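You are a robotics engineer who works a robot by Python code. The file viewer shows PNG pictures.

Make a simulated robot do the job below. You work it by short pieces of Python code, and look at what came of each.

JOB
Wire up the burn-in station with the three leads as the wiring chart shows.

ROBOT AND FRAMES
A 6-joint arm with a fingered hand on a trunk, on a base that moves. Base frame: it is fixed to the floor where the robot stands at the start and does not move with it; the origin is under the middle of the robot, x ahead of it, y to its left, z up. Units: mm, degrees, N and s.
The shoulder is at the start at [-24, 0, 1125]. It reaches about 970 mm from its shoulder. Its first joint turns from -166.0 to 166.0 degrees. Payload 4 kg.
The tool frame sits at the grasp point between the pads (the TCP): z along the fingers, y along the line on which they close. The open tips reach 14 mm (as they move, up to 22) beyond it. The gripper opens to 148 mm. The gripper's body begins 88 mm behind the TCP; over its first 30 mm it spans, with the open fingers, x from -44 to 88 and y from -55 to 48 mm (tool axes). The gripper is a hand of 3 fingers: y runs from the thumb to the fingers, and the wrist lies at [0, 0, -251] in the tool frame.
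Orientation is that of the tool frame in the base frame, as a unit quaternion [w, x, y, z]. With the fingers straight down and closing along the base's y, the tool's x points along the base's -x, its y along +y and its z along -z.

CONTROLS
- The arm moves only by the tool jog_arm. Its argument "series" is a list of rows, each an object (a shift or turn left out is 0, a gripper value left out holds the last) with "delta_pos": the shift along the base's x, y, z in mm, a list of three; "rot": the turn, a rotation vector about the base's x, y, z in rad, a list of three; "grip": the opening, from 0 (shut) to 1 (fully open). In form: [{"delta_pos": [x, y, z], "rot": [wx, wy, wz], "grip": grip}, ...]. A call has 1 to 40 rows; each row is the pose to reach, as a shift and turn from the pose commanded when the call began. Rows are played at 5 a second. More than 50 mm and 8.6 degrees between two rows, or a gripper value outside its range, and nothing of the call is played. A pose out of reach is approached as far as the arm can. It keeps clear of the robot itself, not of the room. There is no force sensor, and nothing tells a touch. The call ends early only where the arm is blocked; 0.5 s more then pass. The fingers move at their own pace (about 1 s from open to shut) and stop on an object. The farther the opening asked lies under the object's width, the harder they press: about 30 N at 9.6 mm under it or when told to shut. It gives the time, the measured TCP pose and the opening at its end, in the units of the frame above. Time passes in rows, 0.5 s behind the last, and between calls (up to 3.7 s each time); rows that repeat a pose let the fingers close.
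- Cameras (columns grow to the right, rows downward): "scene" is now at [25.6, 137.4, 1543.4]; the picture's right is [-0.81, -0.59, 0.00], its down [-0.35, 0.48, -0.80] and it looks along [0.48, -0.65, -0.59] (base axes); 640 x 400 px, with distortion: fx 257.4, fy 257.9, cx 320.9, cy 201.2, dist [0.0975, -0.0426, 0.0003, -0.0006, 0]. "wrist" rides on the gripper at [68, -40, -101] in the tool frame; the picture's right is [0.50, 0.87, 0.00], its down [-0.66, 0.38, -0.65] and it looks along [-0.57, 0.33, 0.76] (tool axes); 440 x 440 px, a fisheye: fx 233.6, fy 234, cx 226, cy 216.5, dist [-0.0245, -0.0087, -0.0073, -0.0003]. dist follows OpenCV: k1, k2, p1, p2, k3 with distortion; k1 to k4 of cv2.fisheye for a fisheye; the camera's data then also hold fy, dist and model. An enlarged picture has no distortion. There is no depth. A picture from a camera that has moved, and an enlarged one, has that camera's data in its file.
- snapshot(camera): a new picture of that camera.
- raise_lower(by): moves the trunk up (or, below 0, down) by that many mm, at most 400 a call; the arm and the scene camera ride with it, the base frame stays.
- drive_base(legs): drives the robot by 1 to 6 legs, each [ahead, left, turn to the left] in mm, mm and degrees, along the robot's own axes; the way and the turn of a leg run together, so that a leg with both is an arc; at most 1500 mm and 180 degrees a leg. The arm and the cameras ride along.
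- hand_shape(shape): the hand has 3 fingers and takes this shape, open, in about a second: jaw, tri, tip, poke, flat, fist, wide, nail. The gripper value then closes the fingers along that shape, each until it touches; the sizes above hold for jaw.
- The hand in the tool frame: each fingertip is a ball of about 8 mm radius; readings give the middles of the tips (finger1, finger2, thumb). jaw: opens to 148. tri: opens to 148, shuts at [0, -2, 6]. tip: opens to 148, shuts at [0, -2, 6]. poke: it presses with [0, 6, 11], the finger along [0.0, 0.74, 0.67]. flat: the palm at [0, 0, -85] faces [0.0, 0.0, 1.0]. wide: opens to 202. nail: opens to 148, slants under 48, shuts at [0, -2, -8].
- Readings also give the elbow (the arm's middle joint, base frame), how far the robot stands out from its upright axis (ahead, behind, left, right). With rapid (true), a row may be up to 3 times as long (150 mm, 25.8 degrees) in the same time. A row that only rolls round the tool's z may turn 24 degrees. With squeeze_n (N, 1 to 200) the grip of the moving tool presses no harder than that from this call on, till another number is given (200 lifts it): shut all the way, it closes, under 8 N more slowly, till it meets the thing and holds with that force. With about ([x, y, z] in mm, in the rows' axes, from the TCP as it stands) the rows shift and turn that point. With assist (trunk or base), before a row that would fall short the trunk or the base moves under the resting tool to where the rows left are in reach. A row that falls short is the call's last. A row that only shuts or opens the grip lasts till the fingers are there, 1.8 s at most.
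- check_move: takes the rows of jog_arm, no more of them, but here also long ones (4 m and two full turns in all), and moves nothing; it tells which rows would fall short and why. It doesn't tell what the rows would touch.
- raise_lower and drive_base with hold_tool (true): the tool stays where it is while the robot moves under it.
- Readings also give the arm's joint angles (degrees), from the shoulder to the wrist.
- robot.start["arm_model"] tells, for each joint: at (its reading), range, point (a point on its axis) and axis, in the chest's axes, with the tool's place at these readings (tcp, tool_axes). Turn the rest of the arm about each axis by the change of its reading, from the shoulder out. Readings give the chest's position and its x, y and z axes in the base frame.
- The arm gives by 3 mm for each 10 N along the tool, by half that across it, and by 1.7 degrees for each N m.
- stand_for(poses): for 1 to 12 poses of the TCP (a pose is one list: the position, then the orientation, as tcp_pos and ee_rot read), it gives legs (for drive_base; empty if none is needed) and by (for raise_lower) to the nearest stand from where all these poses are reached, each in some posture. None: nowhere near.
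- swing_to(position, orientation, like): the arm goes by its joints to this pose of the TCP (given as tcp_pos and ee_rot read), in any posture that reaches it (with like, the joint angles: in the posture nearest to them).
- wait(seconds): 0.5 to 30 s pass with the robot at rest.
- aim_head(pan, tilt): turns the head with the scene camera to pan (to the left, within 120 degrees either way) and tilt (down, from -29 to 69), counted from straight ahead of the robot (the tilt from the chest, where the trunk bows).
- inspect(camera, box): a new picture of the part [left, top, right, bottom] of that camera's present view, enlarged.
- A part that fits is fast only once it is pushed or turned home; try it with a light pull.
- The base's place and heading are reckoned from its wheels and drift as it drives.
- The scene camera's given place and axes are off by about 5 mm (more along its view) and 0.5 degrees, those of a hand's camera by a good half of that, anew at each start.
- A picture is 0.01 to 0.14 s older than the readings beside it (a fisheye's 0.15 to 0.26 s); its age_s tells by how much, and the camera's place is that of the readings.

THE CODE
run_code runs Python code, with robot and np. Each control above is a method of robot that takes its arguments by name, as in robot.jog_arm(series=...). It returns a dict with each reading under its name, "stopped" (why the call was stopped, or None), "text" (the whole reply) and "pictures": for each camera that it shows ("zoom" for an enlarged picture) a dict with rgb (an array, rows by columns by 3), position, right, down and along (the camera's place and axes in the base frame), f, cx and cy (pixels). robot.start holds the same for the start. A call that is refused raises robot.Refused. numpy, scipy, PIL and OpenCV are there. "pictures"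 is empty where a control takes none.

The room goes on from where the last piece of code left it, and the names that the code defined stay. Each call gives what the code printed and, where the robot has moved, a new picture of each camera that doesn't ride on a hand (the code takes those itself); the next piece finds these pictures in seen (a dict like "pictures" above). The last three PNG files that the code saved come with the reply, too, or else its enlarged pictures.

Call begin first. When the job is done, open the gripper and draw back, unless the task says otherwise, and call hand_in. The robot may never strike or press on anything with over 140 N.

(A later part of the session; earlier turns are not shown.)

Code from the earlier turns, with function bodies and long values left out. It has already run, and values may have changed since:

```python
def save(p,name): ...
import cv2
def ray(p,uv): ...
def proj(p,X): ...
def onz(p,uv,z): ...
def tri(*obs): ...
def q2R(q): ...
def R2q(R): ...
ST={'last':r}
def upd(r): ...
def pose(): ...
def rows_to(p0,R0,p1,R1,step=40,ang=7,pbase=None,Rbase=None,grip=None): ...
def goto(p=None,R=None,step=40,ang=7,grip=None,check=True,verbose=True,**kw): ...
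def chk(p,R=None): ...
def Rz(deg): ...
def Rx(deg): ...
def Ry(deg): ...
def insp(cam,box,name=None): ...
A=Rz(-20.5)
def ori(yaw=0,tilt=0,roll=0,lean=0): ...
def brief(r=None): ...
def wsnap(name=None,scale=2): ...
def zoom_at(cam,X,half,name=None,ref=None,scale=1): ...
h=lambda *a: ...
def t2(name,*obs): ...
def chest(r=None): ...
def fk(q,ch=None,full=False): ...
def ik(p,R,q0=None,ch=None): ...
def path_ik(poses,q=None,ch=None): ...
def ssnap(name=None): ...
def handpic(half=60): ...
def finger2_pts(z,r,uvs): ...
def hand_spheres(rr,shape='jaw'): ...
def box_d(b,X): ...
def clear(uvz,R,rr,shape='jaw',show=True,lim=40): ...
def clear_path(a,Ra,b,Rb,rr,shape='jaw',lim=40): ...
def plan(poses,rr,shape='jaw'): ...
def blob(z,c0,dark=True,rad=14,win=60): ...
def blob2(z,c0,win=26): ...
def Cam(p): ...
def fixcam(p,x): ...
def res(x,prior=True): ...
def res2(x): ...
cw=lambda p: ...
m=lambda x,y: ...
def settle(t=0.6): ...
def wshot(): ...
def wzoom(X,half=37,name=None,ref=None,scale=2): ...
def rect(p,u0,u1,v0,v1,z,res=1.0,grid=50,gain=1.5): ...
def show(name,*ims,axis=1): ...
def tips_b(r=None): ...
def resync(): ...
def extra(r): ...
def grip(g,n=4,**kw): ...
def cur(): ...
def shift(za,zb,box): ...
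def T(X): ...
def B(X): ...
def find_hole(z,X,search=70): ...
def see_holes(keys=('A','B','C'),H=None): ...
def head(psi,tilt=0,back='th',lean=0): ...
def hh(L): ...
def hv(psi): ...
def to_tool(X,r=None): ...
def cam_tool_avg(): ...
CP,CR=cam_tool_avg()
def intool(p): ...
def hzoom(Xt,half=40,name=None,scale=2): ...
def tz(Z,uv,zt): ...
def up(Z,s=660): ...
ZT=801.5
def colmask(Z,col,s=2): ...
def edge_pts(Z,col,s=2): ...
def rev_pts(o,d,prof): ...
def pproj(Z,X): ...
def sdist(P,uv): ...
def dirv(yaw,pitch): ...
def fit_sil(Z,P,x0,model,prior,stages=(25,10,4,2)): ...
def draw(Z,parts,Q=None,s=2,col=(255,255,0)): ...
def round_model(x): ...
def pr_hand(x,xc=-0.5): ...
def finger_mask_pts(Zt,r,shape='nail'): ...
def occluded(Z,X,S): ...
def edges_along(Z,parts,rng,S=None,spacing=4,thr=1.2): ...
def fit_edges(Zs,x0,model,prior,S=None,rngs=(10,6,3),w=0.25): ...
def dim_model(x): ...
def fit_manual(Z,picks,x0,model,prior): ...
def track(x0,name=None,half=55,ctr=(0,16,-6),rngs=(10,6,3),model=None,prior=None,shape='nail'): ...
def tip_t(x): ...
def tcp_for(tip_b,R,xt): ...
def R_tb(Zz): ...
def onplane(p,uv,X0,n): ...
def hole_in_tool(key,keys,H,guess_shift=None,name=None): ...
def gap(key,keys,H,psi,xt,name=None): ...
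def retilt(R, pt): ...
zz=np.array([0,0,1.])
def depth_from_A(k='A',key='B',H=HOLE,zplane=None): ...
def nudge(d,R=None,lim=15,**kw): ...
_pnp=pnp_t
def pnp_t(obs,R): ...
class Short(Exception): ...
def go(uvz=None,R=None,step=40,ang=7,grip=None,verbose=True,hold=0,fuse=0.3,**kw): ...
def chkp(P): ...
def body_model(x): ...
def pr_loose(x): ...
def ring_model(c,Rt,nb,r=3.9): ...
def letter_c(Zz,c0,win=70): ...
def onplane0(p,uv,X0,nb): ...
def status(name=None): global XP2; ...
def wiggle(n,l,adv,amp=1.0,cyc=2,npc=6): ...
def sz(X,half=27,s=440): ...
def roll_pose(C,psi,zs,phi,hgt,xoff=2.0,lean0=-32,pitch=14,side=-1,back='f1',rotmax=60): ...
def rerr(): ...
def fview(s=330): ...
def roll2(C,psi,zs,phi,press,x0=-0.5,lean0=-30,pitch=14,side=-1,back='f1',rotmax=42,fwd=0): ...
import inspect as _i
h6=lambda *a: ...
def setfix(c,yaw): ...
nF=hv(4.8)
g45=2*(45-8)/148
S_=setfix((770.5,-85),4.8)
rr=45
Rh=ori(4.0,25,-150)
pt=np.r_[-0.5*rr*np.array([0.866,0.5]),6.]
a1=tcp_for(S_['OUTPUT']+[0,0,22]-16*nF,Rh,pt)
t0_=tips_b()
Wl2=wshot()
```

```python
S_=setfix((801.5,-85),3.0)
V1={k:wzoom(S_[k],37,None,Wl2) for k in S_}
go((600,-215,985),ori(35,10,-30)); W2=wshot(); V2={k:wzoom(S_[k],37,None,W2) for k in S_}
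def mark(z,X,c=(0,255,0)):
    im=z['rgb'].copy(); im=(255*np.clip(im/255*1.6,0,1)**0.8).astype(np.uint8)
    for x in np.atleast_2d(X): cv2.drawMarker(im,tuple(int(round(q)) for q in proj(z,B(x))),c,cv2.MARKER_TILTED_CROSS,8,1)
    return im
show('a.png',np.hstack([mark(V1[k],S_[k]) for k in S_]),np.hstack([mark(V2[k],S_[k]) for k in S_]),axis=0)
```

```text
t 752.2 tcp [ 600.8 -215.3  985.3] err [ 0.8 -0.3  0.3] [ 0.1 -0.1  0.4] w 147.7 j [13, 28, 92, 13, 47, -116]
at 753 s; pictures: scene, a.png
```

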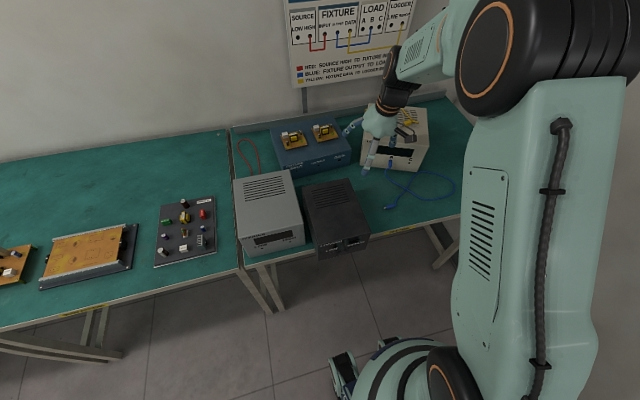

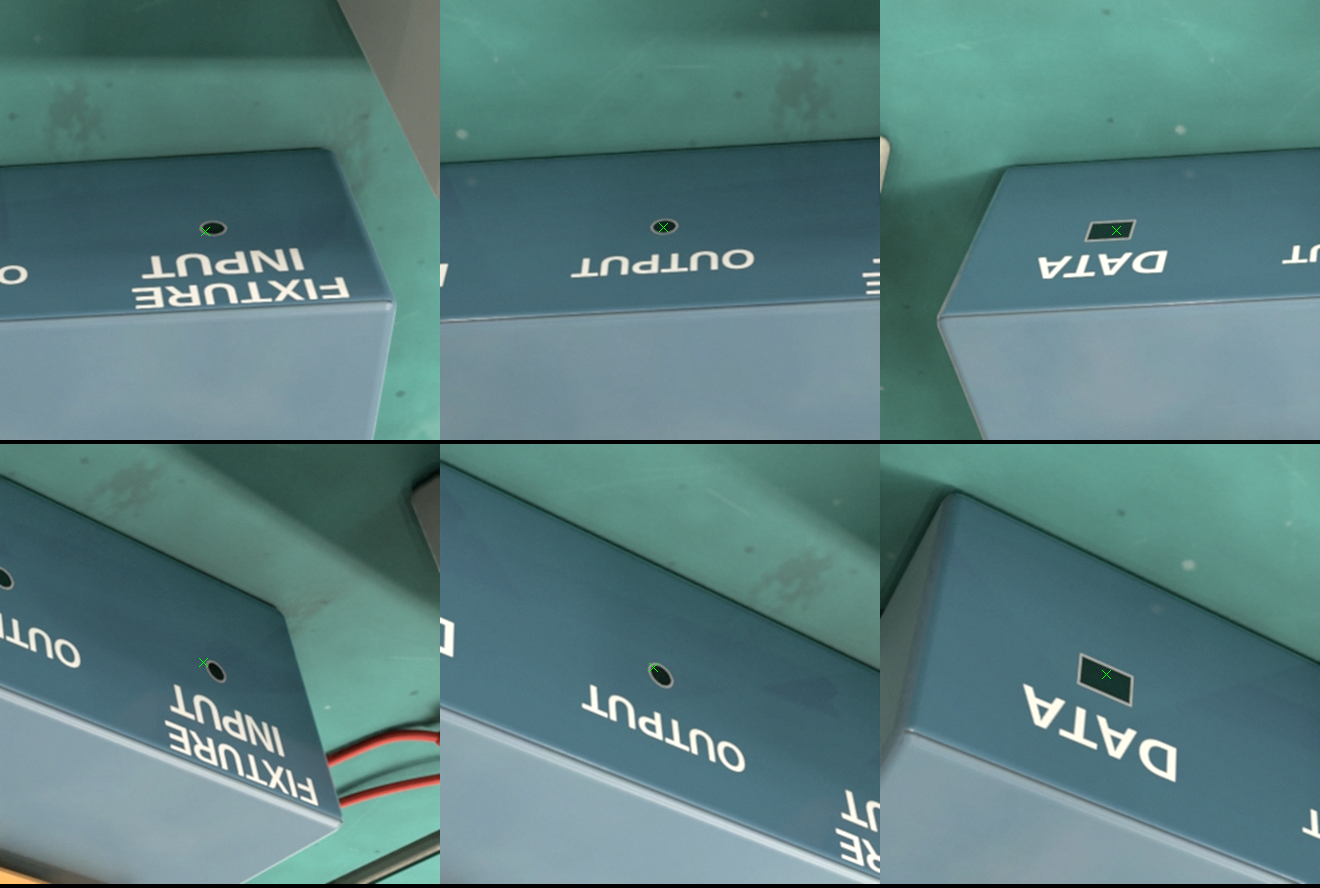

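```python
def rim_c(z,c0,win=45,rad=14):
    # dark patch enclosed by a light rim, nearest to c0
    g=cv2.GaussianBlur(z['rgb'][...,0].astype(np.float32),(0,0),0.7)
    x0,y0=int(max(0,c0[0]-win)),int(max(0,c0[1]-win)); sub=g[y0:int(c0[1]+win),x0:int(c0[0]+win)]
    bg=np.median(sub); best=None
    for th in (bg+10,bg+16,bg+24,bg+6):
        n_,lab,st,cen=cv2.connectedComponentsWithStats((sub<th).astype(np.uint8),connectivity=4)
        c=[]
        for i in range(1,n_):
            x,y,w,h_,a=st[i]
            if x==0 or y==0 or x+w>=sub.shape[1] or y+h_>=sub.shape[0] or a<40: continue
            if np.median(sub[lab==i])>bg+3: continue
            d=np.linalg.norm(cen[i]+[x0,y0]-c0)
            if d<rad: c.append((d,i))
        if c:
            i=min(c)[1]; return cen[i]+[x0,y0],st[i][4]
    return None,None
FH={}
for k in S_:
    o=[(z,rim_c(z,proj(z,B(S_[k])),rad=20)[0]) for z in (V1[k],V2[k])]; print([x[1] for x in o]); FH[k]=t2(k,*o)
d_=FH['INPUT']-FH['DATA']; print(np.linalg.norm(d_),np.degrees(np.arctan2(d_[1],d_[0]))-90)
go((500,-265,960),head(60)); Wb=wshot(); show('a.png',up(Wb,660),rect(Wb,400,700,-520,-140,808,0.5,20))
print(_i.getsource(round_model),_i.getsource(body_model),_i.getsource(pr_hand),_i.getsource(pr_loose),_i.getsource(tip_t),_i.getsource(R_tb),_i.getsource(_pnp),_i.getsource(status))
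```

```text
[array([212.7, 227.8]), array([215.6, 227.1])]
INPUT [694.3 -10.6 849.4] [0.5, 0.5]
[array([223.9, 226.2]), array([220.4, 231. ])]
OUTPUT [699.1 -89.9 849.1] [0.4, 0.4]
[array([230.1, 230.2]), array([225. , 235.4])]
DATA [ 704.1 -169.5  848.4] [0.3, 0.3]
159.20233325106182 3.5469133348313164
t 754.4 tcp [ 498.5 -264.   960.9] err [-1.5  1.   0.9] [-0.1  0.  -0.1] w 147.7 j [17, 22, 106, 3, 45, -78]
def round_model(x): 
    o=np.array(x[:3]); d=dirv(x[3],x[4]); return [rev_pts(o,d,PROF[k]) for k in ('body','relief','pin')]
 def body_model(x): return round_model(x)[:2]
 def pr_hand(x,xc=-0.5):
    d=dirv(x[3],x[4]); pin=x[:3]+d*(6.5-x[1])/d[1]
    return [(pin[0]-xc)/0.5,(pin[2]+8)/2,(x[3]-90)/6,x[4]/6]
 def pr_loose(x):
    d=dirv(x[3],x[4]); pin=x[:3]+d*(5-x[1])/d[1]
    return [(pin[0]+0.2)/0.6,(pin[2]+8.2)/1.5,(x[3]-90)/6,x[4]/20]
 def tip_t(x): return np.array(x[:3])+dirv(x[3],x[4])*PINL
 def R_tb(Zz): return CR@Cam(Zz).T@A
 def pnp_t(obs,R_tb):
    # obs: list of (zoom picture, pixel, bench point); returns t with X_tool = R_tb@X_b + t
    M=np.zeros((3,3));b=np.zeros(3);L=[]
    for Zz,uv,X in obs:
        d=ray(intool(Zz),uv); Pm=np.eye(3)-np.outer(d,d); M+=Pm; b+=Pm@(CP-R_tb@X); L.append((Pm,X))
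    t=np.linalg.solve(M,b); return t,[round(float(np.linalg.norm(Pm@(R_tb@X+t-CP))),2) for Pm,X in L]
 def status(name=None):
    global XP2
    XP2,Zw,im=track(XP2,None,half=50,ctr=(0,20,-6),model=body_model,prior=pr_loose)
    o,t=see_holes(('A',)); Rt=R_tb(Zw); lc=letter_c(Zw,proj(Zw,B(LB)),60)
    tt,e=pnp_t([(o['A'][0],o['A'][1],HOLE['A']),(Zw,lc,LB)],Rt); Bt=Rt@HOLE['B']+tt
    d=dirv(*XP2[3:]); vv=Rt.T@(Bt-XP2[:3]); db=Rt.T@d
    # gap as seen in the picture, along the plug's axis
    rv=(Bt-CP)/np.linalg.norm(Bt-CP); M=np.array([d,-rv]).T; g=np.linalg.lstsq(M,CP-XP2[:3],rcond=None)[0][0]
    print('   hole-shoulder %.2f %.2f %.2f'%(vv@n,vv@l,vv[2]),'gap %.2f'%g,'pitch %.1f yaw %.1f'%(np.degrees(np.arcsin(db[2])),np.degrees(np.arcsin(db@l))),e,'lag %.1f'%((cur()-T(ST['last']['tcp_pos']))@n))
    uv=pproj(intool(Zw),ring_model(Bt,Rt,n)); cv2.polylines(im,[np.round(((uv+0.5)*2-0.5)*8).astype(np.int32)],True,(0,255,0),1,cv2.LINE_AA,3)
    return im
at 755 s; pictures: scene, a.png
```

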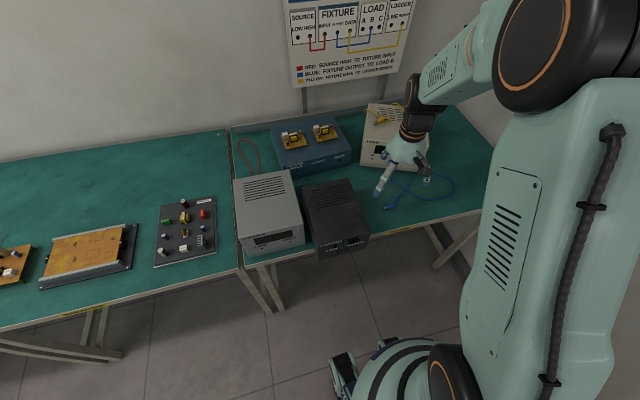

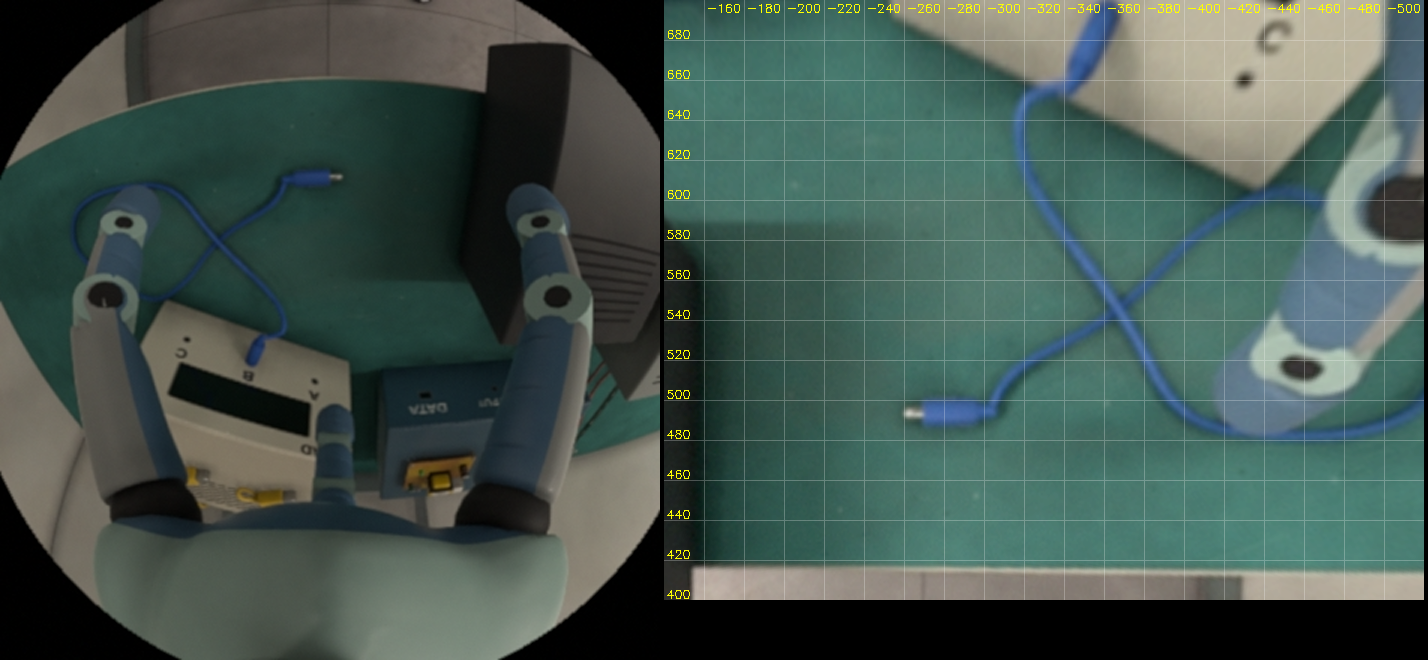

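```python
upd(robot.hand_shape(shape='nail')); resync()
sh=np.array([494,-269.5,808.]); psi=90
go(np.r_[(sh-25*hv(psi))[:2],870],head(psi),grip=0.2); grip(0.2,3); w=wshot()
Zp=wzoom(sh-14*hv(psi),37,None,w)
def plugview(Zp,sh,psi,z=808,half=35):
    c=np.round((sh-14*hv(psi))/5)*5
    return rect(Zp,c[0]-half,c[0]+half,c[1]-half,c[1]+half,z,0.1,10)
show('a.png',up(Zp,700),plugview(Zp,sh,psi))
```

```text
t 757.3 tcp [ 493.9 -295.2  870.3] err [-0.1 -0.7  0.3] [0.2 0.2 0.1] w 74.7 j [20, 33, 106, 5, 34, -114]
w 30.1 [[19.3, 11.5, -8.4], [-18.5, 11.1, -7.6], [0.4, -22.7, -7.8]] tcp [ 493.7 -295.   870.5]
at 759 s; pictures: scene, a.png
```

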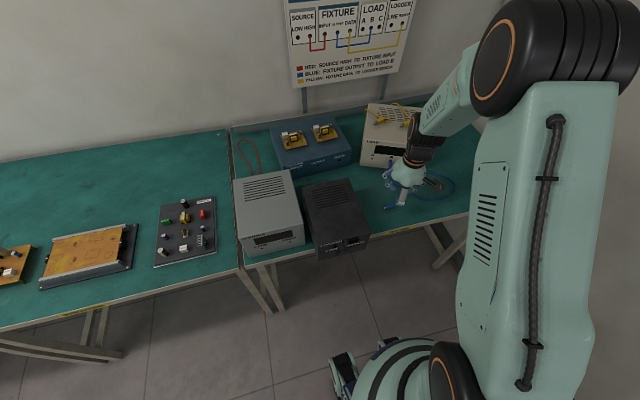

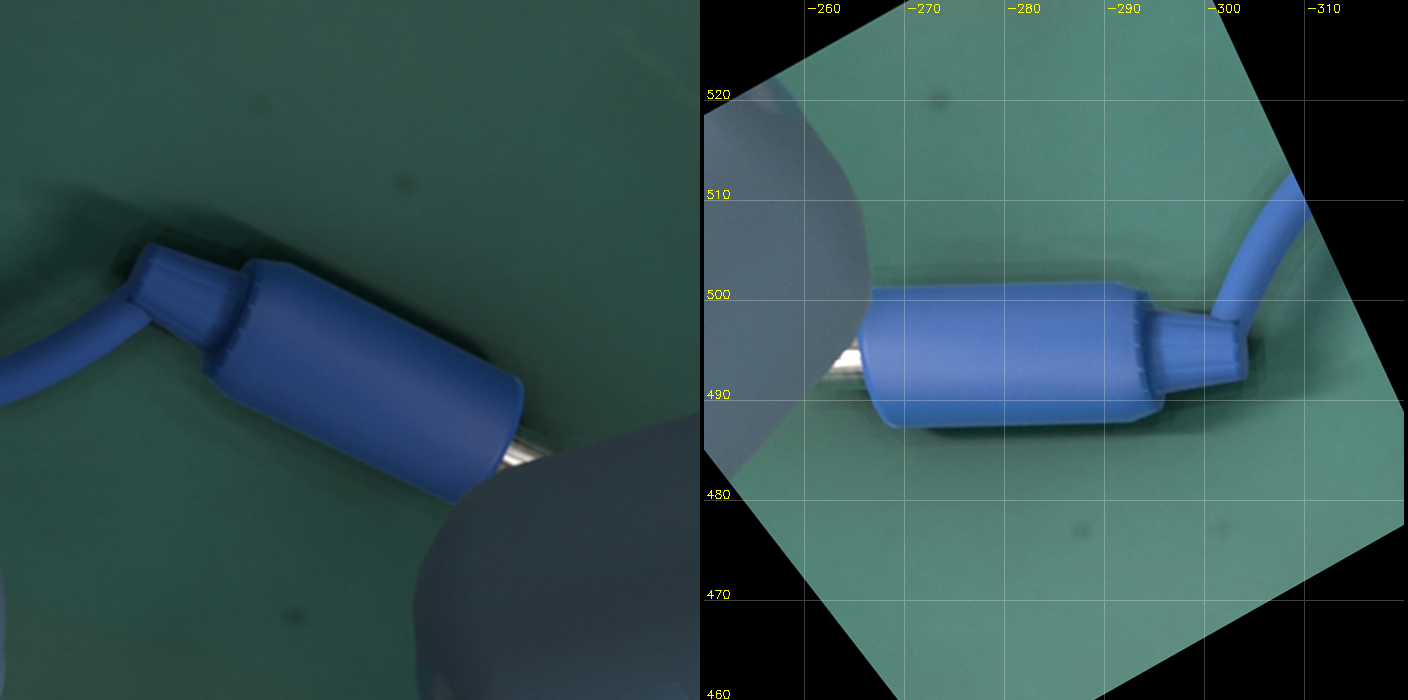

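```python
def pgrasp(sh,psi,zs,back='th',g=0.2,off=25):
    R_=head(psi,0,back); c=np.array(sh[:2])-off*hv(psi)[:2]
    go(np.r_[c,zs+25],R_,step=15,hold=1); r=settle(0.5); e=T(r['tcp_pos'])[:2]-c
    go(np.r_[c,zs+8],R_,step=5,hold=1,fuse=0); r=settle(0.5); e=T(r['tcp_pos'])[:2]-c; print('xy err',e)
    c2=c-0.6*e*(np.abs(e)>0.8)
    r=go(np.r_[c2,zs-3],R_,step=3,hold=2,fuse=0); return r
sh=np.array([494.3,-267.3,808.]); psi=91.4
pgrasp(sh,psi,ZT); Z0=hzoom([0,10,-6],55)
grip(0,6,squeeze_n=5); Z1=hzoom([0,10,-6],55)
nudge([0,0,14],step=4); grip(0,3,squeeze_n=10)
XP1,Zw,im=track([-0.5,29.5,-8.3,89.5,-2])
show('a.png',up(Z0,600),up(Z1,600),cv2.resize(im,(600,600)))
```

```text
t 760.3 tcp [ 495.4 -293.2  824.9] err [ 0.5 -0.9 -1.6] [ 0.1  0.  -0.1] w 30.1 j [20, 38, 106, 6, 29, -115]
t 761.9 tcp [ 495.6 -294.1  808.7] err [ 0.7 -1.8 -0.8] [ 0.1  0.  -0.1] w 30.1 j [20, 40, 105, 6, 27, -116]
xy err [ 0.5 -1.9]
t 763.7 tcp [ 494.9 -292.5  799.3] err [ 0.  -1.3  0.8] [ 0.  -0.1 -0.1] w 30.2 j [20, 42, 105, 6, 26, -116]
w 14.1 [[11.2, 6.6, -8.7], [-11.8, 7.1, -8.9], [0.0, -15.6, -8.7]] tcp [ 494.  -292.1  798. ]
t 766.3 tcp [ 494.6 -291.   812.6] err [-0.3  0.1  0.1] [ 0.1  0.  -0.1] w 12.6 j [20, 40, 106, 6, 27, -115]
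w 11.7 [[10.5, 5.1, -9.2], [-12.2, 6.5, -9.0], [-0.2, -13.8, -9.5]] tcp [ 494.8 -291.1  812.4]
plug in hand [1.03, 28.84, -6.79, 85.72, 1.76] med 0.3 n 87 tips [[10.2, 4.5, -9.2], [-11.2, 6.0, -7.6], [-0.2, -13.8, -9.5]]
at 768 s; pictures: scene, a.png
```

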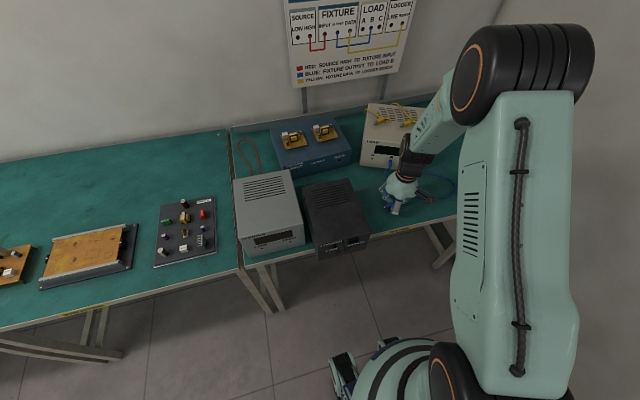

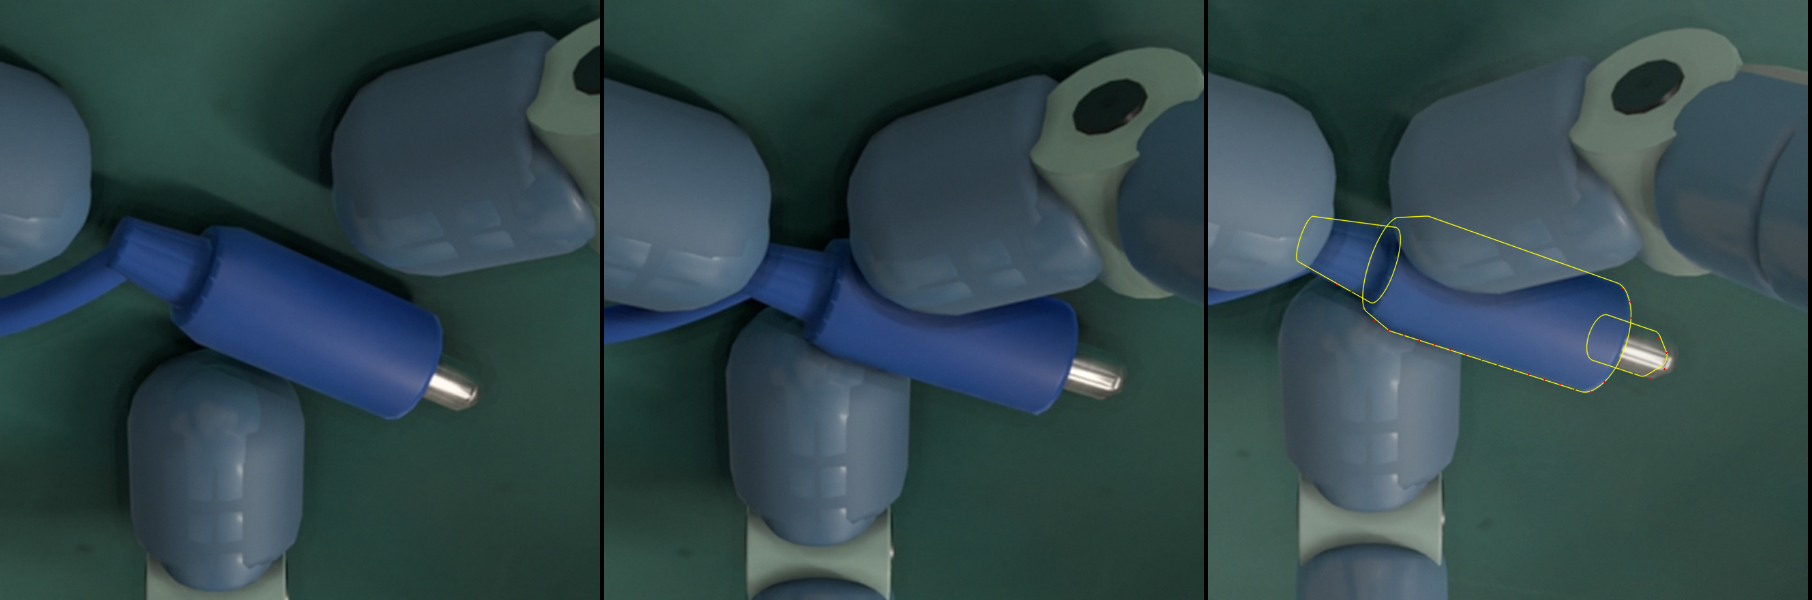

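```python
xa,Es,dd,sd=fit_edges([intool(Z0)],[-0.5,25,-8.5,90,0],round_model,lambda x:[x[4]/0.3,(x[2]+8.5)/5],None,rngs=(14,8,4,3)); print(xa.round(2),sd.round(2),np.median(np.abs(dd)))
ia=draw(intool(Z0),round_model(xa),Es[0][:,:2])
r=ST['last']; Sf=finger_mask_pts(intool(Z1),r,'nail')
xb,Es,dd,sd=fit_edges([intool(Z1)],[1,28.5,xa[2],84,0],round_model,lambda x:[x[4]/0.3,(x[2]-xa[2])/0.3],Sf,rngs=(14,8,4,3)); print(xb.round(2),sd.round(2),np.median(np.abs(dd)))
ib=draw(intool(Z1),round_model(xb),Es[0][:,:2])
show('a.png',ia,ib)
```

```text
[ 0.  24.6 -8.8 89.6 -0. ] [0.2 0.1 0.2 0.2 0.3] 0.19061556392846057
[ 2.9 27.4 -8.8 82.9 -0.1] [0.2 0.2 0.3 0.3 0.3] 0.24195638941269237
at 768 s; pictures: a.png
```

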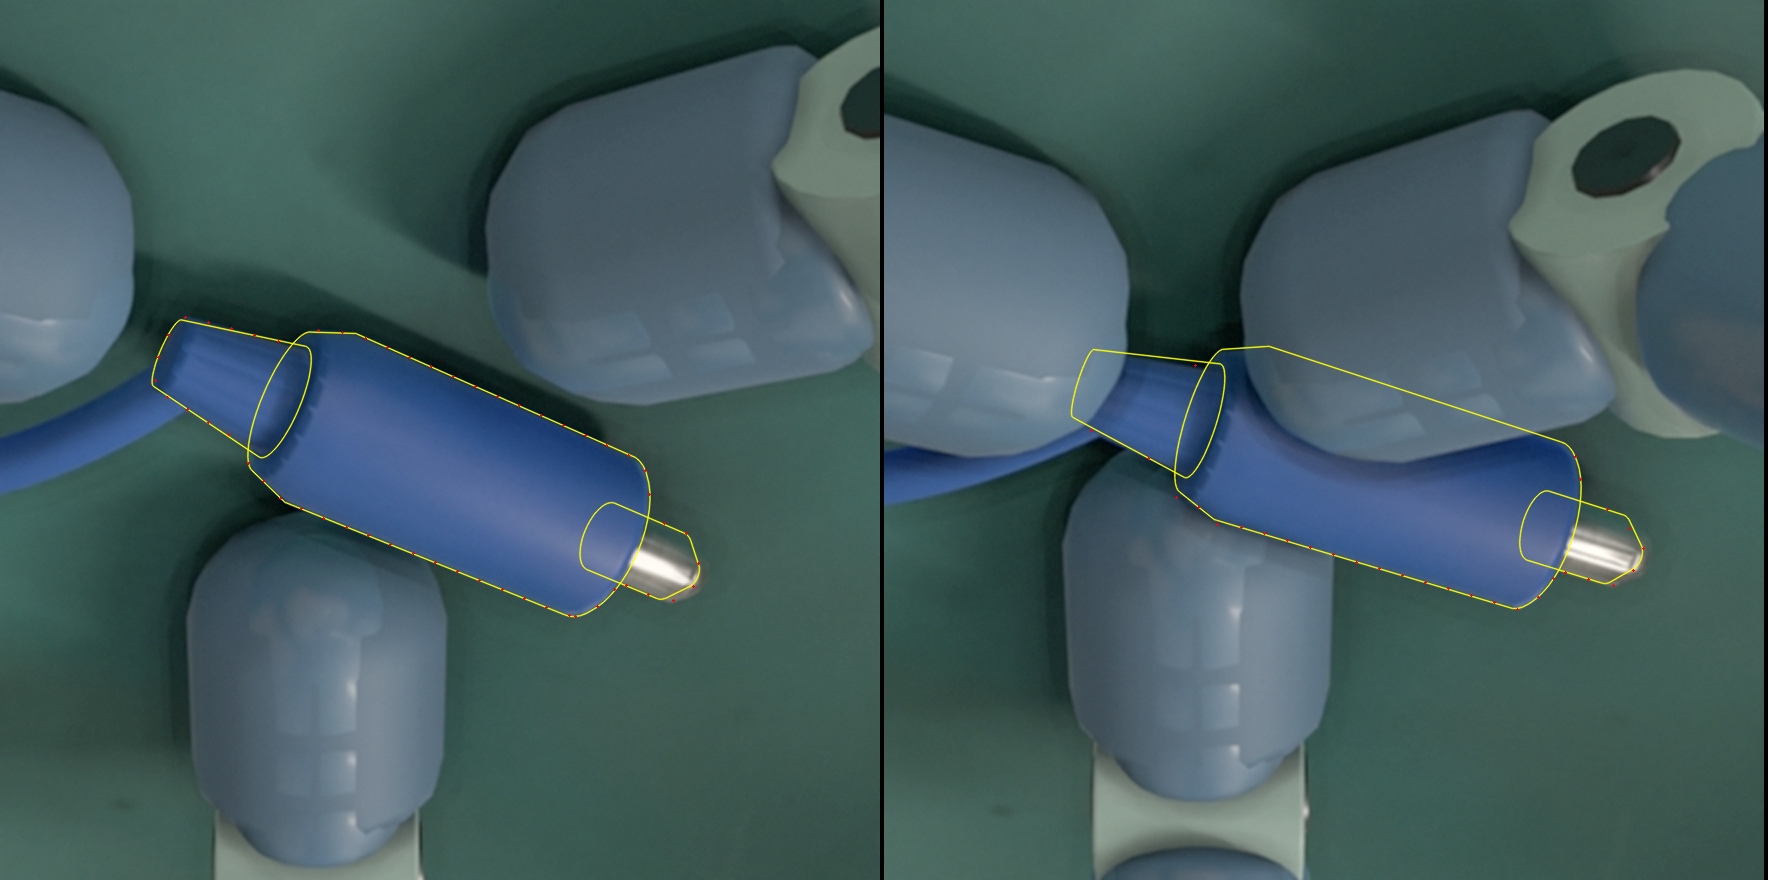

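```python
def mkprior(x0,sy=1.5,sp=1.5,sx=0.5,sz_=0.6):
    d0=dirv(x0[3],x0[4]); p0=np.array(x0[:3])+d0*(5.5-x0[1])/d0[1]
    def pr(x):
        d=dirv(x[3],x[4]); pin=x[:3]+d*(5.5-x[1])/d[1]
        return [(pin[0]-p0[0])/sx,(pin[2]-p0[2])/sz_,(x[3]-x0[3])/sy,(x[4]-x0[4])/sp]
    return pr
XB=xb.copy(); XP1,Zw,im0=track(XP1,prior=mkprior(XB))
PSI_F=3.3; n,l=hv(PSI_F),hv(PSI_F+90)
P=[((520,-270,900),head(70)),((600,-200,945),head(25)),((645,-93,945),head(PSI_F+5,3))]
plan(P,14,'nail'); chkp(P)
for a,R_ in P: go(a,R_,step=15,ang=5)
XP1,Zw,im=track(XP1,prior=mkprior(XB)); w=wshot()
show('a.png',cv2.resize(im0,(600,600)),cv2.resize(im,(600,600)),up(w,600))
```

```text
plug in hand [2.68, 27.67, -8.73, 83.58, -0.67] med 0.23 n 86 tips [[10.2, 4.5, -9.2], [-11.2, 6.0, -7.6], [-0.2, -13.8, -9.5]]
[ 520. -270.  900.] [ 16.9  30.9   0.  102.7   3.5  39.2 -88.9] True
   clear {'table': (9.6, 'th.2')}
[ 600. -200.  945.] [  7.8  34.2   0.   86.2   1.3  52.  -33.1] True
   clear {}
[645. -93. 945.] [-2.8 38.2  0.  78.4 -0.1 52.8 -4.9] True
   clear {}
7 every row is in reach
t 770.1 tcp [ 520.  -271.3  900. ] err [-0.  -1.3  0. ] [-0.1 -0.   0. ] w 10.7 j [17, 31, 102, 3, 39, -89]
t 772.6 tcp [ 601.1 -199.3  944.9] err [ 1.1  0.7 -0.1] [ 0.2 -0.2 -0.3] w 10.6 j [8, 34, 86, 2, 52, -33]
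t 774.8 tcp [645.9 -94.2 945.4] err [ 0.9 -1.2  0.4] [0.2 0.2 0. ] w 10.6 j [-3, 39, 78, 0, 53, -5]
plug in hand [2.85, 27.87, -8.27, 83.2, -0.06] med 0.62 n 87 tips [[10.2, 4.5, -9.2], [-11.2, 6.0, -7.6], [0.1, -12.8, -8.4]]
at 776 s; pictures: scene, a.png
```

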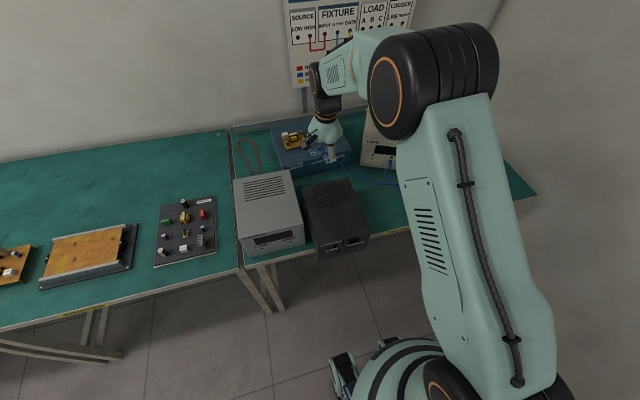

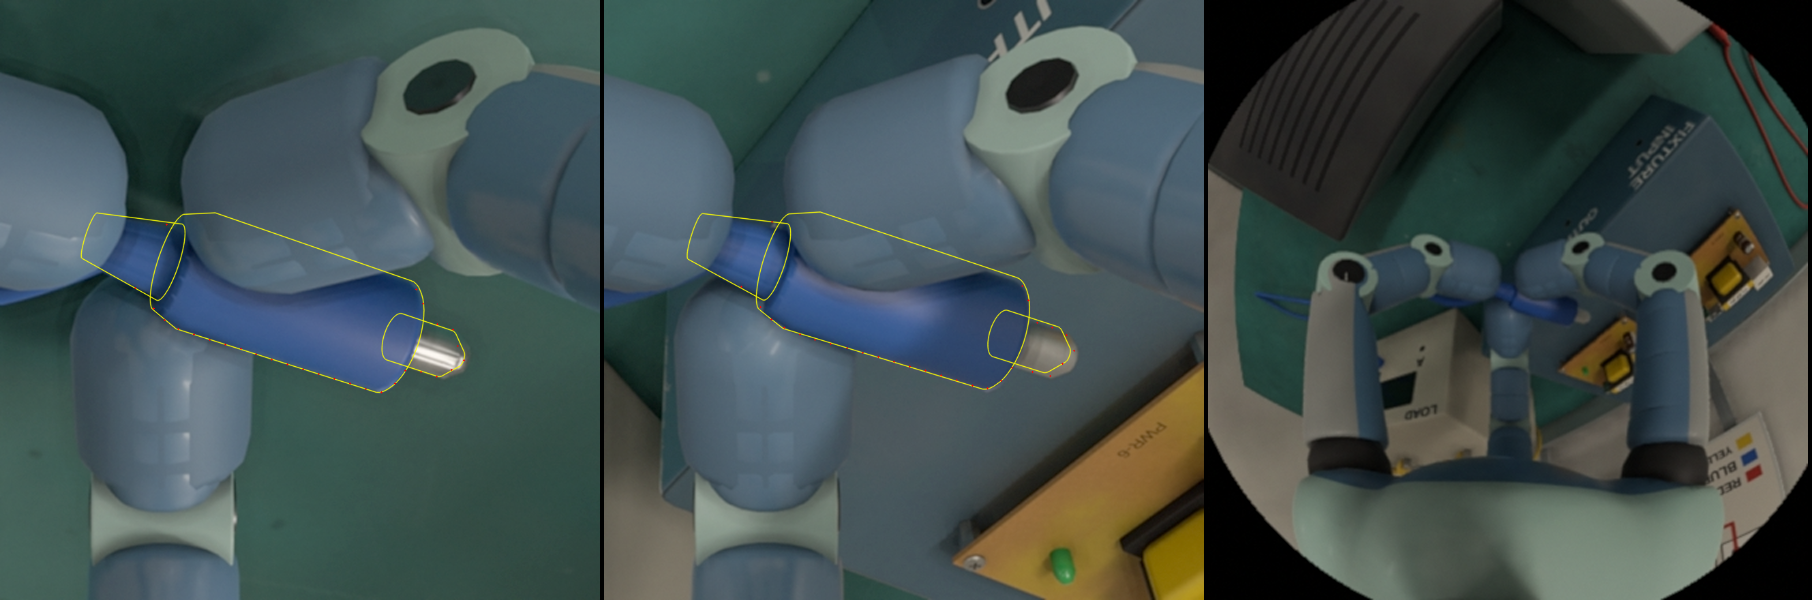

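```python
FH={k:FH[k]+[0,0,0] for k in FH}
for k in FH: FH[k]=onplane(V1[k],rim_c(V1[k],proj(V1[k],B(FH[k])),rad=20)[0],np.array([0,0,846.]),zz); print(k,FH[k])
XT=tip_t(XP1); print(XT)
for hd,tilt,lean in ((-3.5,14,0),(-3.5,20,0),(-3.5,14,-10),(-3.5,14,10),(0,14,0),(0,18,0),(3.3,14,0),(3.3,18,0)):
    R_=head(hd,tilt,'th',lean); a=FH['OUTPUT']-22.4*n-(A.T@R_)@np.array([0.2,5.5,-8.5]); print(hd,tilt,lean,end=' '); clear(a,R_,13,'nail',lim=25)
R_=head(-2.5,3); a=tcp_for(FH['OUTPUT']-10*n,R_,XT); P=[(a+[0,0,70],R_),(a,R_)]; plan(P,13,'nail')
```

```text
INPUT [695.8  -9.9 846. ]
OUTPUT [700.7 -90.  846. ]
DATA [ 705.3 -170.1  846. ]
[ 3.9 36.3 -8.3]
-3.5 14 0 {'source': (9.4, 'cam'), 'logger': (23.0, 'cam'), 'fixture': (-3.1, 'f1.0')}
-3.5 20 0 {'source': (8.9, 'cam'), 'logger': (11.5, 'cam'), 'fixture': (0.8, 'f1.0')}
-3.5 14 -10 {'source': (-7.0, 'cam'), 'logger': (21.8, 'cam'), 'fixture': (-5.6, 'f1.0')}
-3.5 14 10 {'fixture': (0.3, 'f1.1')}
0 14 0 {'source': (13.7, 'cam'), 'logger': (19.2, 'cam'), 'fixture': (-0.5, 'f1.0')}
0 18 0 {'source': (13.7, 'cam'), 'logger': (11.4, 'cam'), 'fixture': (2.1, 'f1.0')}
3.3 14 0 {'source': (18.1, 'cam'), 'logger': (16.0, 'cam'), 'fixture': (1.6, 'f2.0')}
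3.3 18 0 {'source': (18.4, 'cam'), 'logger': (8.1, 'cam'), 'fixture': (4.1, 'f2.0')}
[654.7 -92.9 905.8] [-3.  42.8  0.  76.6 -0.9 50.1  6.5] True
   clear {'logger': (36.2, 'th.1'), 'fixture': (38.3, 'f1.1')}
[654.7 -92.9 835.8] [-2.9 49.4  0.  76.5 -1.  43.6  6.6] True
   clear {'source': (15.4, 'cam'), 'logger': (20.6, 'th.0'), 'fixture': (9.6, 'f1.0'), 'table': (32.3, 'th.2')}
at 776 s; pictures: none, as the robot has not moved
```

```python
def pgrid(Pn,a0,a1,b0,b1,res):
    aa=np.arange(a1,a0-1e-6,-res); bb=np.arange(b1,b0-1e-6,-res); Aa,Bb=np.meshgrid(aa,bb)
    return Pn['X0']+Aa[...,None]*Pn['l']+Bb[...,None]*zz
def psample(z,G,shift=0):
    uv=proj(z,B(G.reshape(-1,3)+shift)).astype(np.float32).reshape(G.shape[:2]+(2,)); H_,W_=z['rgb'].shape[:2]
    ok=(uv[...,0]>1)&(uv[...,1]>1)&(uv[...,0]<W_-2)&(uv[...,1]<H_-2)
    return cv2.remap(z['rgb'],uv[...,0],uv[...,1],cv2.INTER_CUBIC),ok,uv
def mkpanel(X0,psi,zooms,a=(-130,130),b=(-20,40),res=0.2):
    Pn=dict(X0=np.array(X0),psi=psi,n=hv(psi),l=hv(psi+90),a=a,b=b,res=res,shift=np.zeros(3)); G=pgrid(Pn,*a,*b,res)
    tex=np.zeros(G.shape,np.uint8); best=np.full(G.shape[:2],1e9)
    for z in zooms:
        im,ok,uv=psample(z,G); d=np.where(ok,np.abs(uv-np.array(z['rgb'].shape[1::-1])/2).max(2),1e9); m=d<best; tex[m]=im[m]; best[m]=d[m]
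    Pn['tex']=tex; Pn['ok']=best<1e9
    g=cv2.GaussianBlur(tex[...,0].astype(np.float32),(0,0),1.5); Pn['g']=g
    mask=cv2.erode(Pn['ok'].astype(np.uint8),np.ones((61,61),np.uint8),borderValue=0)
    pts=cv2.goodFeaturesToTrack(g,60,0.12,28,mask=mask,blockSize=31)[:,0].astype(int); Pn['pts']=pts
    return Pn
def ptx(Pn,x,y): return Pn['X0']+(Pn['a'][1]-x*Pn['res'])*Pn['l']+(Pn['b'][1]-y*Pn['res'])*zz
def pmatch(Pn,z,srch=6,hw=24,th=0.86):
    res=Pn['res']; obs=[]; s=int(srch/res)
    G=pgrid(Pn,Pn['a'][0]-srch,Pn['a'][1]+srch,Pn['b'][0]-srch,Pn['b'][1]+srch,res)
    im,ok,uv=psample(z,G,Pn['shift']); g=cv2.GaussianBlur(im[...,0].astype(np.float32),(0,0),2.0)
    for x,y in Pn['pts']:
        if not ok[y+s,x+s]: continue
        t=Pn['g'][y-hw:y+hw+1,x-hw:x+hw+1]; sub=g[y-hw:y+hw+1+2*s,x-hw:x+hw+1+2*s]
        M=cv2.matchTemplate(sub,t,cv2.TM_CCOEFF_NORMED); _,mx,_,(i,j)=cv2.minMaxLoc(M)
        if mx<th or min(i,j)<1 or max(i,j)>=2*s or not ok[y+j-hw:y+j+hw+1,x+i-hw:x+i+hw+1].all(): continue
        dx=(M[j,i-1]-M[j,i+1])/(2*(M[j,i-1]-2*mx+M[j,i+1])); dy=(M[j-1,i]-M[j+1,i])/(2*(M[j-1,i]-2*mx+M[j+1,i]))
        Xs=ptx(Pn,x+i+dx-s,y+j+dy-s)+Pn['shift']; obs.append((z,proj(z,B(Xs)),ptx(Pn,x,y)))
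    return obs
def plocate(Pn,zs,srch=6,verbose=True):
    obs=sum([pmatch(Pn,z,srch) for z in zs],[]); Rt=R_tb(zs[0]); cam=T(zs[0]['position']); t0=CP-Rt@cam+Rt@Pn['shift']
    assert len(obs)>=1,'no features'
    for it in range(8):
        M=np.eye(3)*(0.15/2.0)**2; b=M@t0; L=[]
        for Zz,uv,X in obs:
            d=ray(intool(Zz),uv); Pm=np.eye(3)-np.outer(d,d); M=M+Pm; b=b+Pm@(CP-Rt@X); L.append((Pm,X))
        t=np.linalg.solve(M,b); e=np.array([np.linalg.norm(Pm@(Rt@X+t-CP)) for Pm,X in L])
        if e.max()<0.8 or len(obs)<=2: break
        obs.pop(int(e.argmax()))
    Pn['shift']=Rt.T@(t-CP)+cam; aa=[(o[2]-Pn['X0'])@Pn['l'] for o in obs]
    if verbose: print('   panel: n=%d span %.0f..%.0f rms %.2f shift'%(len(obs),min(aa),max(aa),np.sqrt((e**2).mean())),Pn['shift'])
    return Rt,t
PSI_F=3.4; n,l=hv(PSI_F),hv(PSI_F+90)
PF=mkpanel(FH['OUTPUT'],PSI_F,list(V1.values()),a=(-120,120),b=(-12,35))
im=PF['tex'].copy()
for x,y in PF['pts']: cv2.circle(im,(int(x),int(y)),3,(255,0,0),-1)
def hq(psi,tilt,yaw_in,back='th',lean=0):
    c,s_=np.cos(np.radians(yaw_in-{'th':90,'f1':210,'f2':330}[back])),np.sin(np.radians(yaw_in-{'th':90,'f1':210,'f2':330}[back]))
    return head(psi,tilt,back,lean)@np.array([[c,s_,0],[-s_,c,0],[0,0,1]])
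R_=hq(PSI_F,2,84,'th',5); print((A.T@R_)@dirv(*XP1[3:]),n)
a=tcp_for(FH['OUTPUT']-12*n,R_,XT); plan([(a+[0,0,70],R_),(a,R_)],13,'nail')
go(a+[0,0,70],R_,step=15); go(a,R_,step=10,hold=1)
XP1,Zw,im2=track(XP1,prior=mkprior(XB),half=60,ctr=(0,25,-6)); w=wsnap(); Zi=wzoom(FH['INPUT']+[0,-10,10],50,None,w)
Rt,t=plocate(PF,[Zw,Zi]); XT=tip_t(XP1); v_=Rt.T@(Rt@FH['OUTPUT']+t-XT); print('hole-tip',v_@n,v_@l,v_[2])
show('a.png',im,np.hstack([cv2.resize(im2,(600,600)),up(Zi,600)]),axis=0)
```

```text
[1.  0.1 0. ] [1.  0.1 0. ]
[652.5 -92.2 906.5] [-0.9 43.2  0.  75.8  6.3 51.8  0. ] True
   clear {'logger': (36.3, 'th.1')}
[652.5 -92.2 836.5] [-0.9 49.8  0.  75.7  7.  45.4 -1. ] True
   clear {'source': (27.5, 'cam'), 'logger': (19.3, 'th.0'), 'fixture': (11.1, 'f1.0'), 'table': (32.8, 'f2.2')}
t 777.1 tcp [652.1 -91.3 905.1] err [-0.4  0.9 -1.4] [-0.1  0.  -0.3] w 10.6 j [-1, 44, 76, 6, 52, 0]
t 779.0 tcp [653.4 -91.8 836.7] err [0.9 0.4 0.2] [-0.2 -0.1 -0.2] w 10.5 j [-1, 50, 75, 7, 45, -1]
plug in hand [3.05, 28.18, -8.87, 82.8, -1.1] med 0.35 n 81 tips [[10.2, 4.5, -9.2], [-11.2, 6.0, -7.6], [0.1, -12.8, -8.4]]
   panel: n=18 span -13..101 rms 0.07 shift [0.1 0.9 0.1]
hole-tip 11.035362099682544 0.7349754805598105 -0.7507779631515644
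at 780 s; pictures: scene, a.png
```

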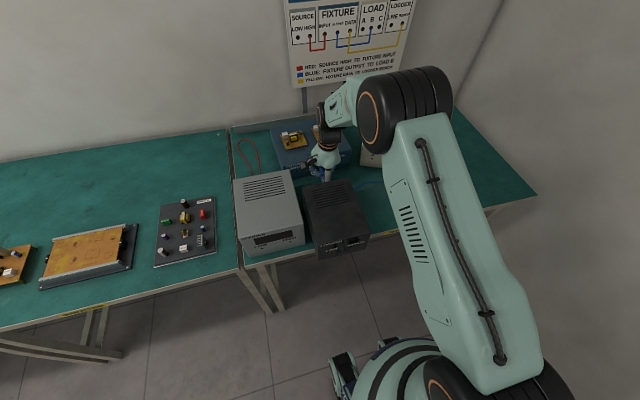

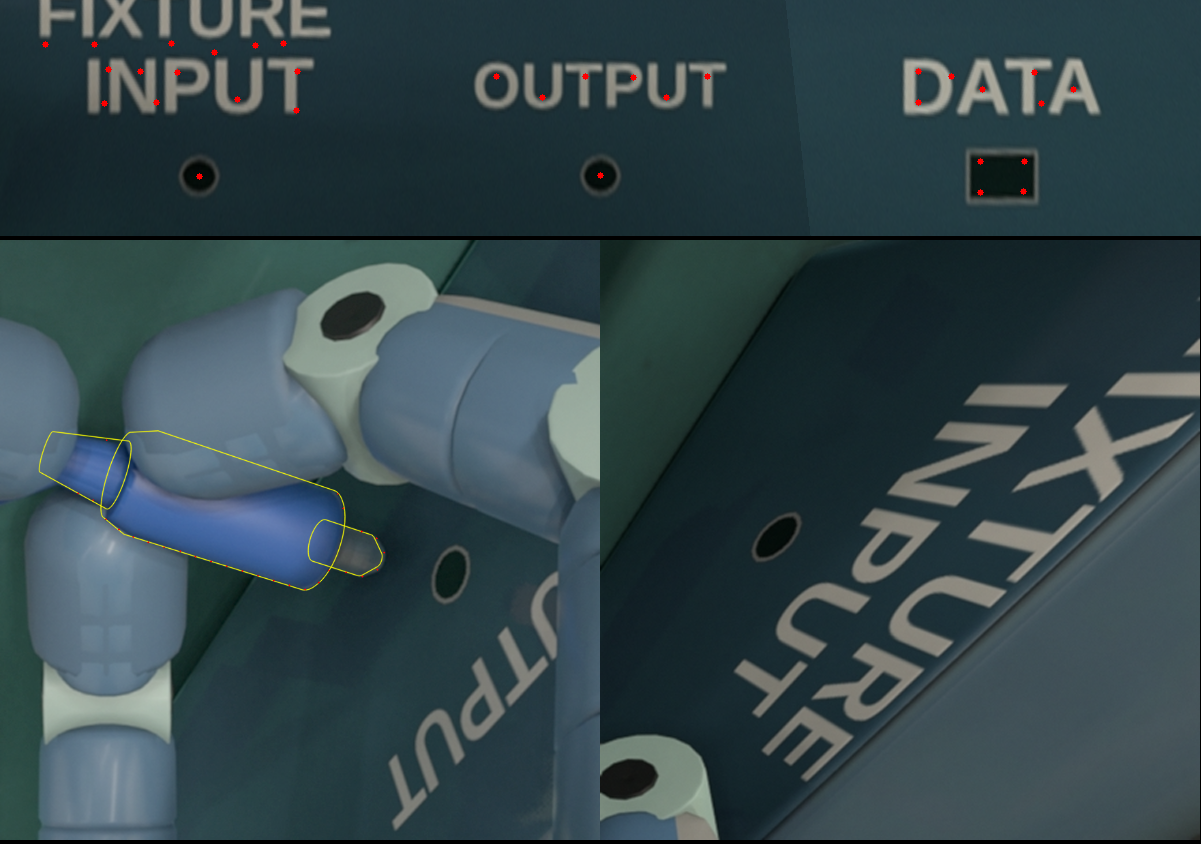

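```python
J=dict(Pn=PF,hole=FH['OUTPUT'],aux=[FH['INPUT']+[0,-10,10]],x=XP1,x0=XB,ctr=(0,25,-6))
def stat(mode='tip',prior=None):
    Pn=J['Pn']; n,l=Pn['n'],Pn['l']; r=settle(); Zw=hzoom(list(J['ctr']),60); Zt=intool(Zw); Sf=finger_mask_pts(Zt,r,'nail')
    model=round_model if mode=='tip' else body_model
    x,Es,dd,sd=fit_edges([Zt],J['x'],model,prior or mkprior(J['x0']),Sf,rngs=(10,6,3)); J['x']=x; im=draw(Zt,model(x),Es[0][:,:2])
    w=wsnap(); zs=[Zw]+[wzoom(a,50,None,w) for a in J['aux']]
    Rt,t=plocate(Pn,zs,verbose=False); Ht=Rt@J['hole']+t; d=dirv(*x[3:]); db=Rt.T@d
    vt=Rt.T@(Ht-tip_t(x)); vs=Rt.T@(Ht-x[:3])
    rv=(Ht-CP)/np.linalg.norm(Ht-CP); g=np.linalg.lstsq(np.array([d,-rv]).T,CP-x[:3],rcond=None)[0][0]
    lag=(cur()-T(r['tcp_pos']))
    print('  hole-tip %.2f %.2f %.2f | hole-sh %.2f %.2f %.2f gap %.2f | pitch %.1f yaw %.1f | lag %.1f %.1f %.1f | x'%(vt@n,vt@l,vt[2],vs@n,vs@l,vs[2],g,np.degrees(np.arcsin(db[2])),np.degrees(np.arcsin(db@l)),lag@n,lag@l,lag[2]),x.round(1).tolist(),'med %.2f'%np.median(np.abs(dd)),'shift',Pn['shift'])
    th=np.linspace(0,2*np.pi,40)
    for rad in (3.3,6.55):
        ring=Ht+rad*(np.outer(np.cos(th),Rt@l)+np.outer(np.sin(th),Rt@zz)); uv=pproj(Zt,ring)
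        cv2.polylines(im,[np.round(((uv+0.5)*2-0.5)*8).astype(np.int32)],True,(0,255,0),1,cv2.LINE_AA,3)
    J.update(vt=vt,vs=vs,g=g,Zw=Zw,im=im,Rt=Rt,Ht=Ht); return im
def servo(stand,tol=0.35,it=5):
    n=J['Pn']['n']
    for i in range(it):
        im=stat(); e=J['vt']-stand*n; en=e@n; et=e-en*n
        if np.linalg.norm(et)<tol and abs(en)<1: return im
        nudge(0.8*et+en*n*(1 if abs(en)>0.7 else 0),verbose=False)
    return stat()
i1=servo(5); i2=servo(1.5)
show('a.png',i1,i2)
```

```text
hole-tip 11.05 0.73 -0.74 | hole-sh 19.53 0.86 -0.23 gap 18.97 | pitch 3.4 yaw 0.9 | lag -0.6 -0.2 -0.4 | x [3.0, 28.2, -8.9, 82.8, -1.1] med 0.36 shift [0.1 0.8 0. ]
  hole-tip 5.56 0.26 -0.70 | hole-sh 14.04 0.39 -0.22 gap 13.59 | pitch 3.2 yaw 0.9 | lag 0.9 0.3 -0.3 | x [3.0, 28.2, -8.8, 82.8, -1.0] med 0.36 shift [-0.2  1.4 -0.4]
  hole-tip 5.63 0.22 0.39 | hole-sh 14.11 0.34 0.89 gap 14.22 | pitch 3.3 yaw 0.8 | lag 2.6 0.3 -0.1 | x [3.1, 28.2, -8.9, 82.8, -1.1] med 0.35 shift [-0.4  1.7 -0.7]
  hole-tip 5.61 0.26 0.46 | hole-sh 14.10 0.37 0.93 gap 14.26 | pitch 3.2 yaw 0.7 | lag 2.6 0.5 0.2 | x [3.0, 28.2, -8.8, 82.9, -1.0] med 0.34 shift [-0.4  1.6 -0.7]
  hole-tip 5.60 0.24 -0.49 | hole-sh 14.09 0.35 -0.02 gap 13.74 | pitch 3.2 yaw 0.8 | lag 1.5 -0.0 1.0 | x [3.0, 28.2, -8.8, 82.9, -1.0] med 0.34 shift [-1.2  1.  -0.7]
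  hole-tip 5.38 -0.30 -0.52 | hole-sh 13.87 -0.19 -0.05 gap 13.34 | pitch 3.2 yaw 0.8 | lag 0.2 0.6 -1.1 | x [3.0, 28.2, -8.8, 82.9, -1.0] med 0.34 shift [-1.2  0.9 -0.7]
  hole-tip 5.38 -0.31 -0.51 | hole-sh 13.87 -0.20 -0.04 gap 13.35 | pitch 3.2 yaw 0.8 | lag 0.2 0.6 -1.1 | x [3.0, 28.2, -8.8, 82.9, -1.0] med 0.36 shift [-1.3  1.  -0.7]
  hole-tip 1.72 -0.32 -1.04 | hole-sh 10.20 -0.10 -0.53 gap 9.54 | pitch 3.4 yaw 1.5 | lag 1.4 0.1 -2.1 | x [3.4, 28.1, -8.9, 82.3, -1.1] med 0.29 shift [-0.1  1.4 -1.3]
  hole-tip 1.90 -0.21 -0.11 | hole-sh 10.38 -0.02 0.40 gap 10.21 | pitch 3.4 yaw 1.3 | lag -0.0 -1.0 -0.9 | x [3.3, 28.2, -8.9, 82.4, -1.1] med 0.35 shift [ 0.1  1.9 -1.5]
at 790 s; pictures: scene, a.png
```

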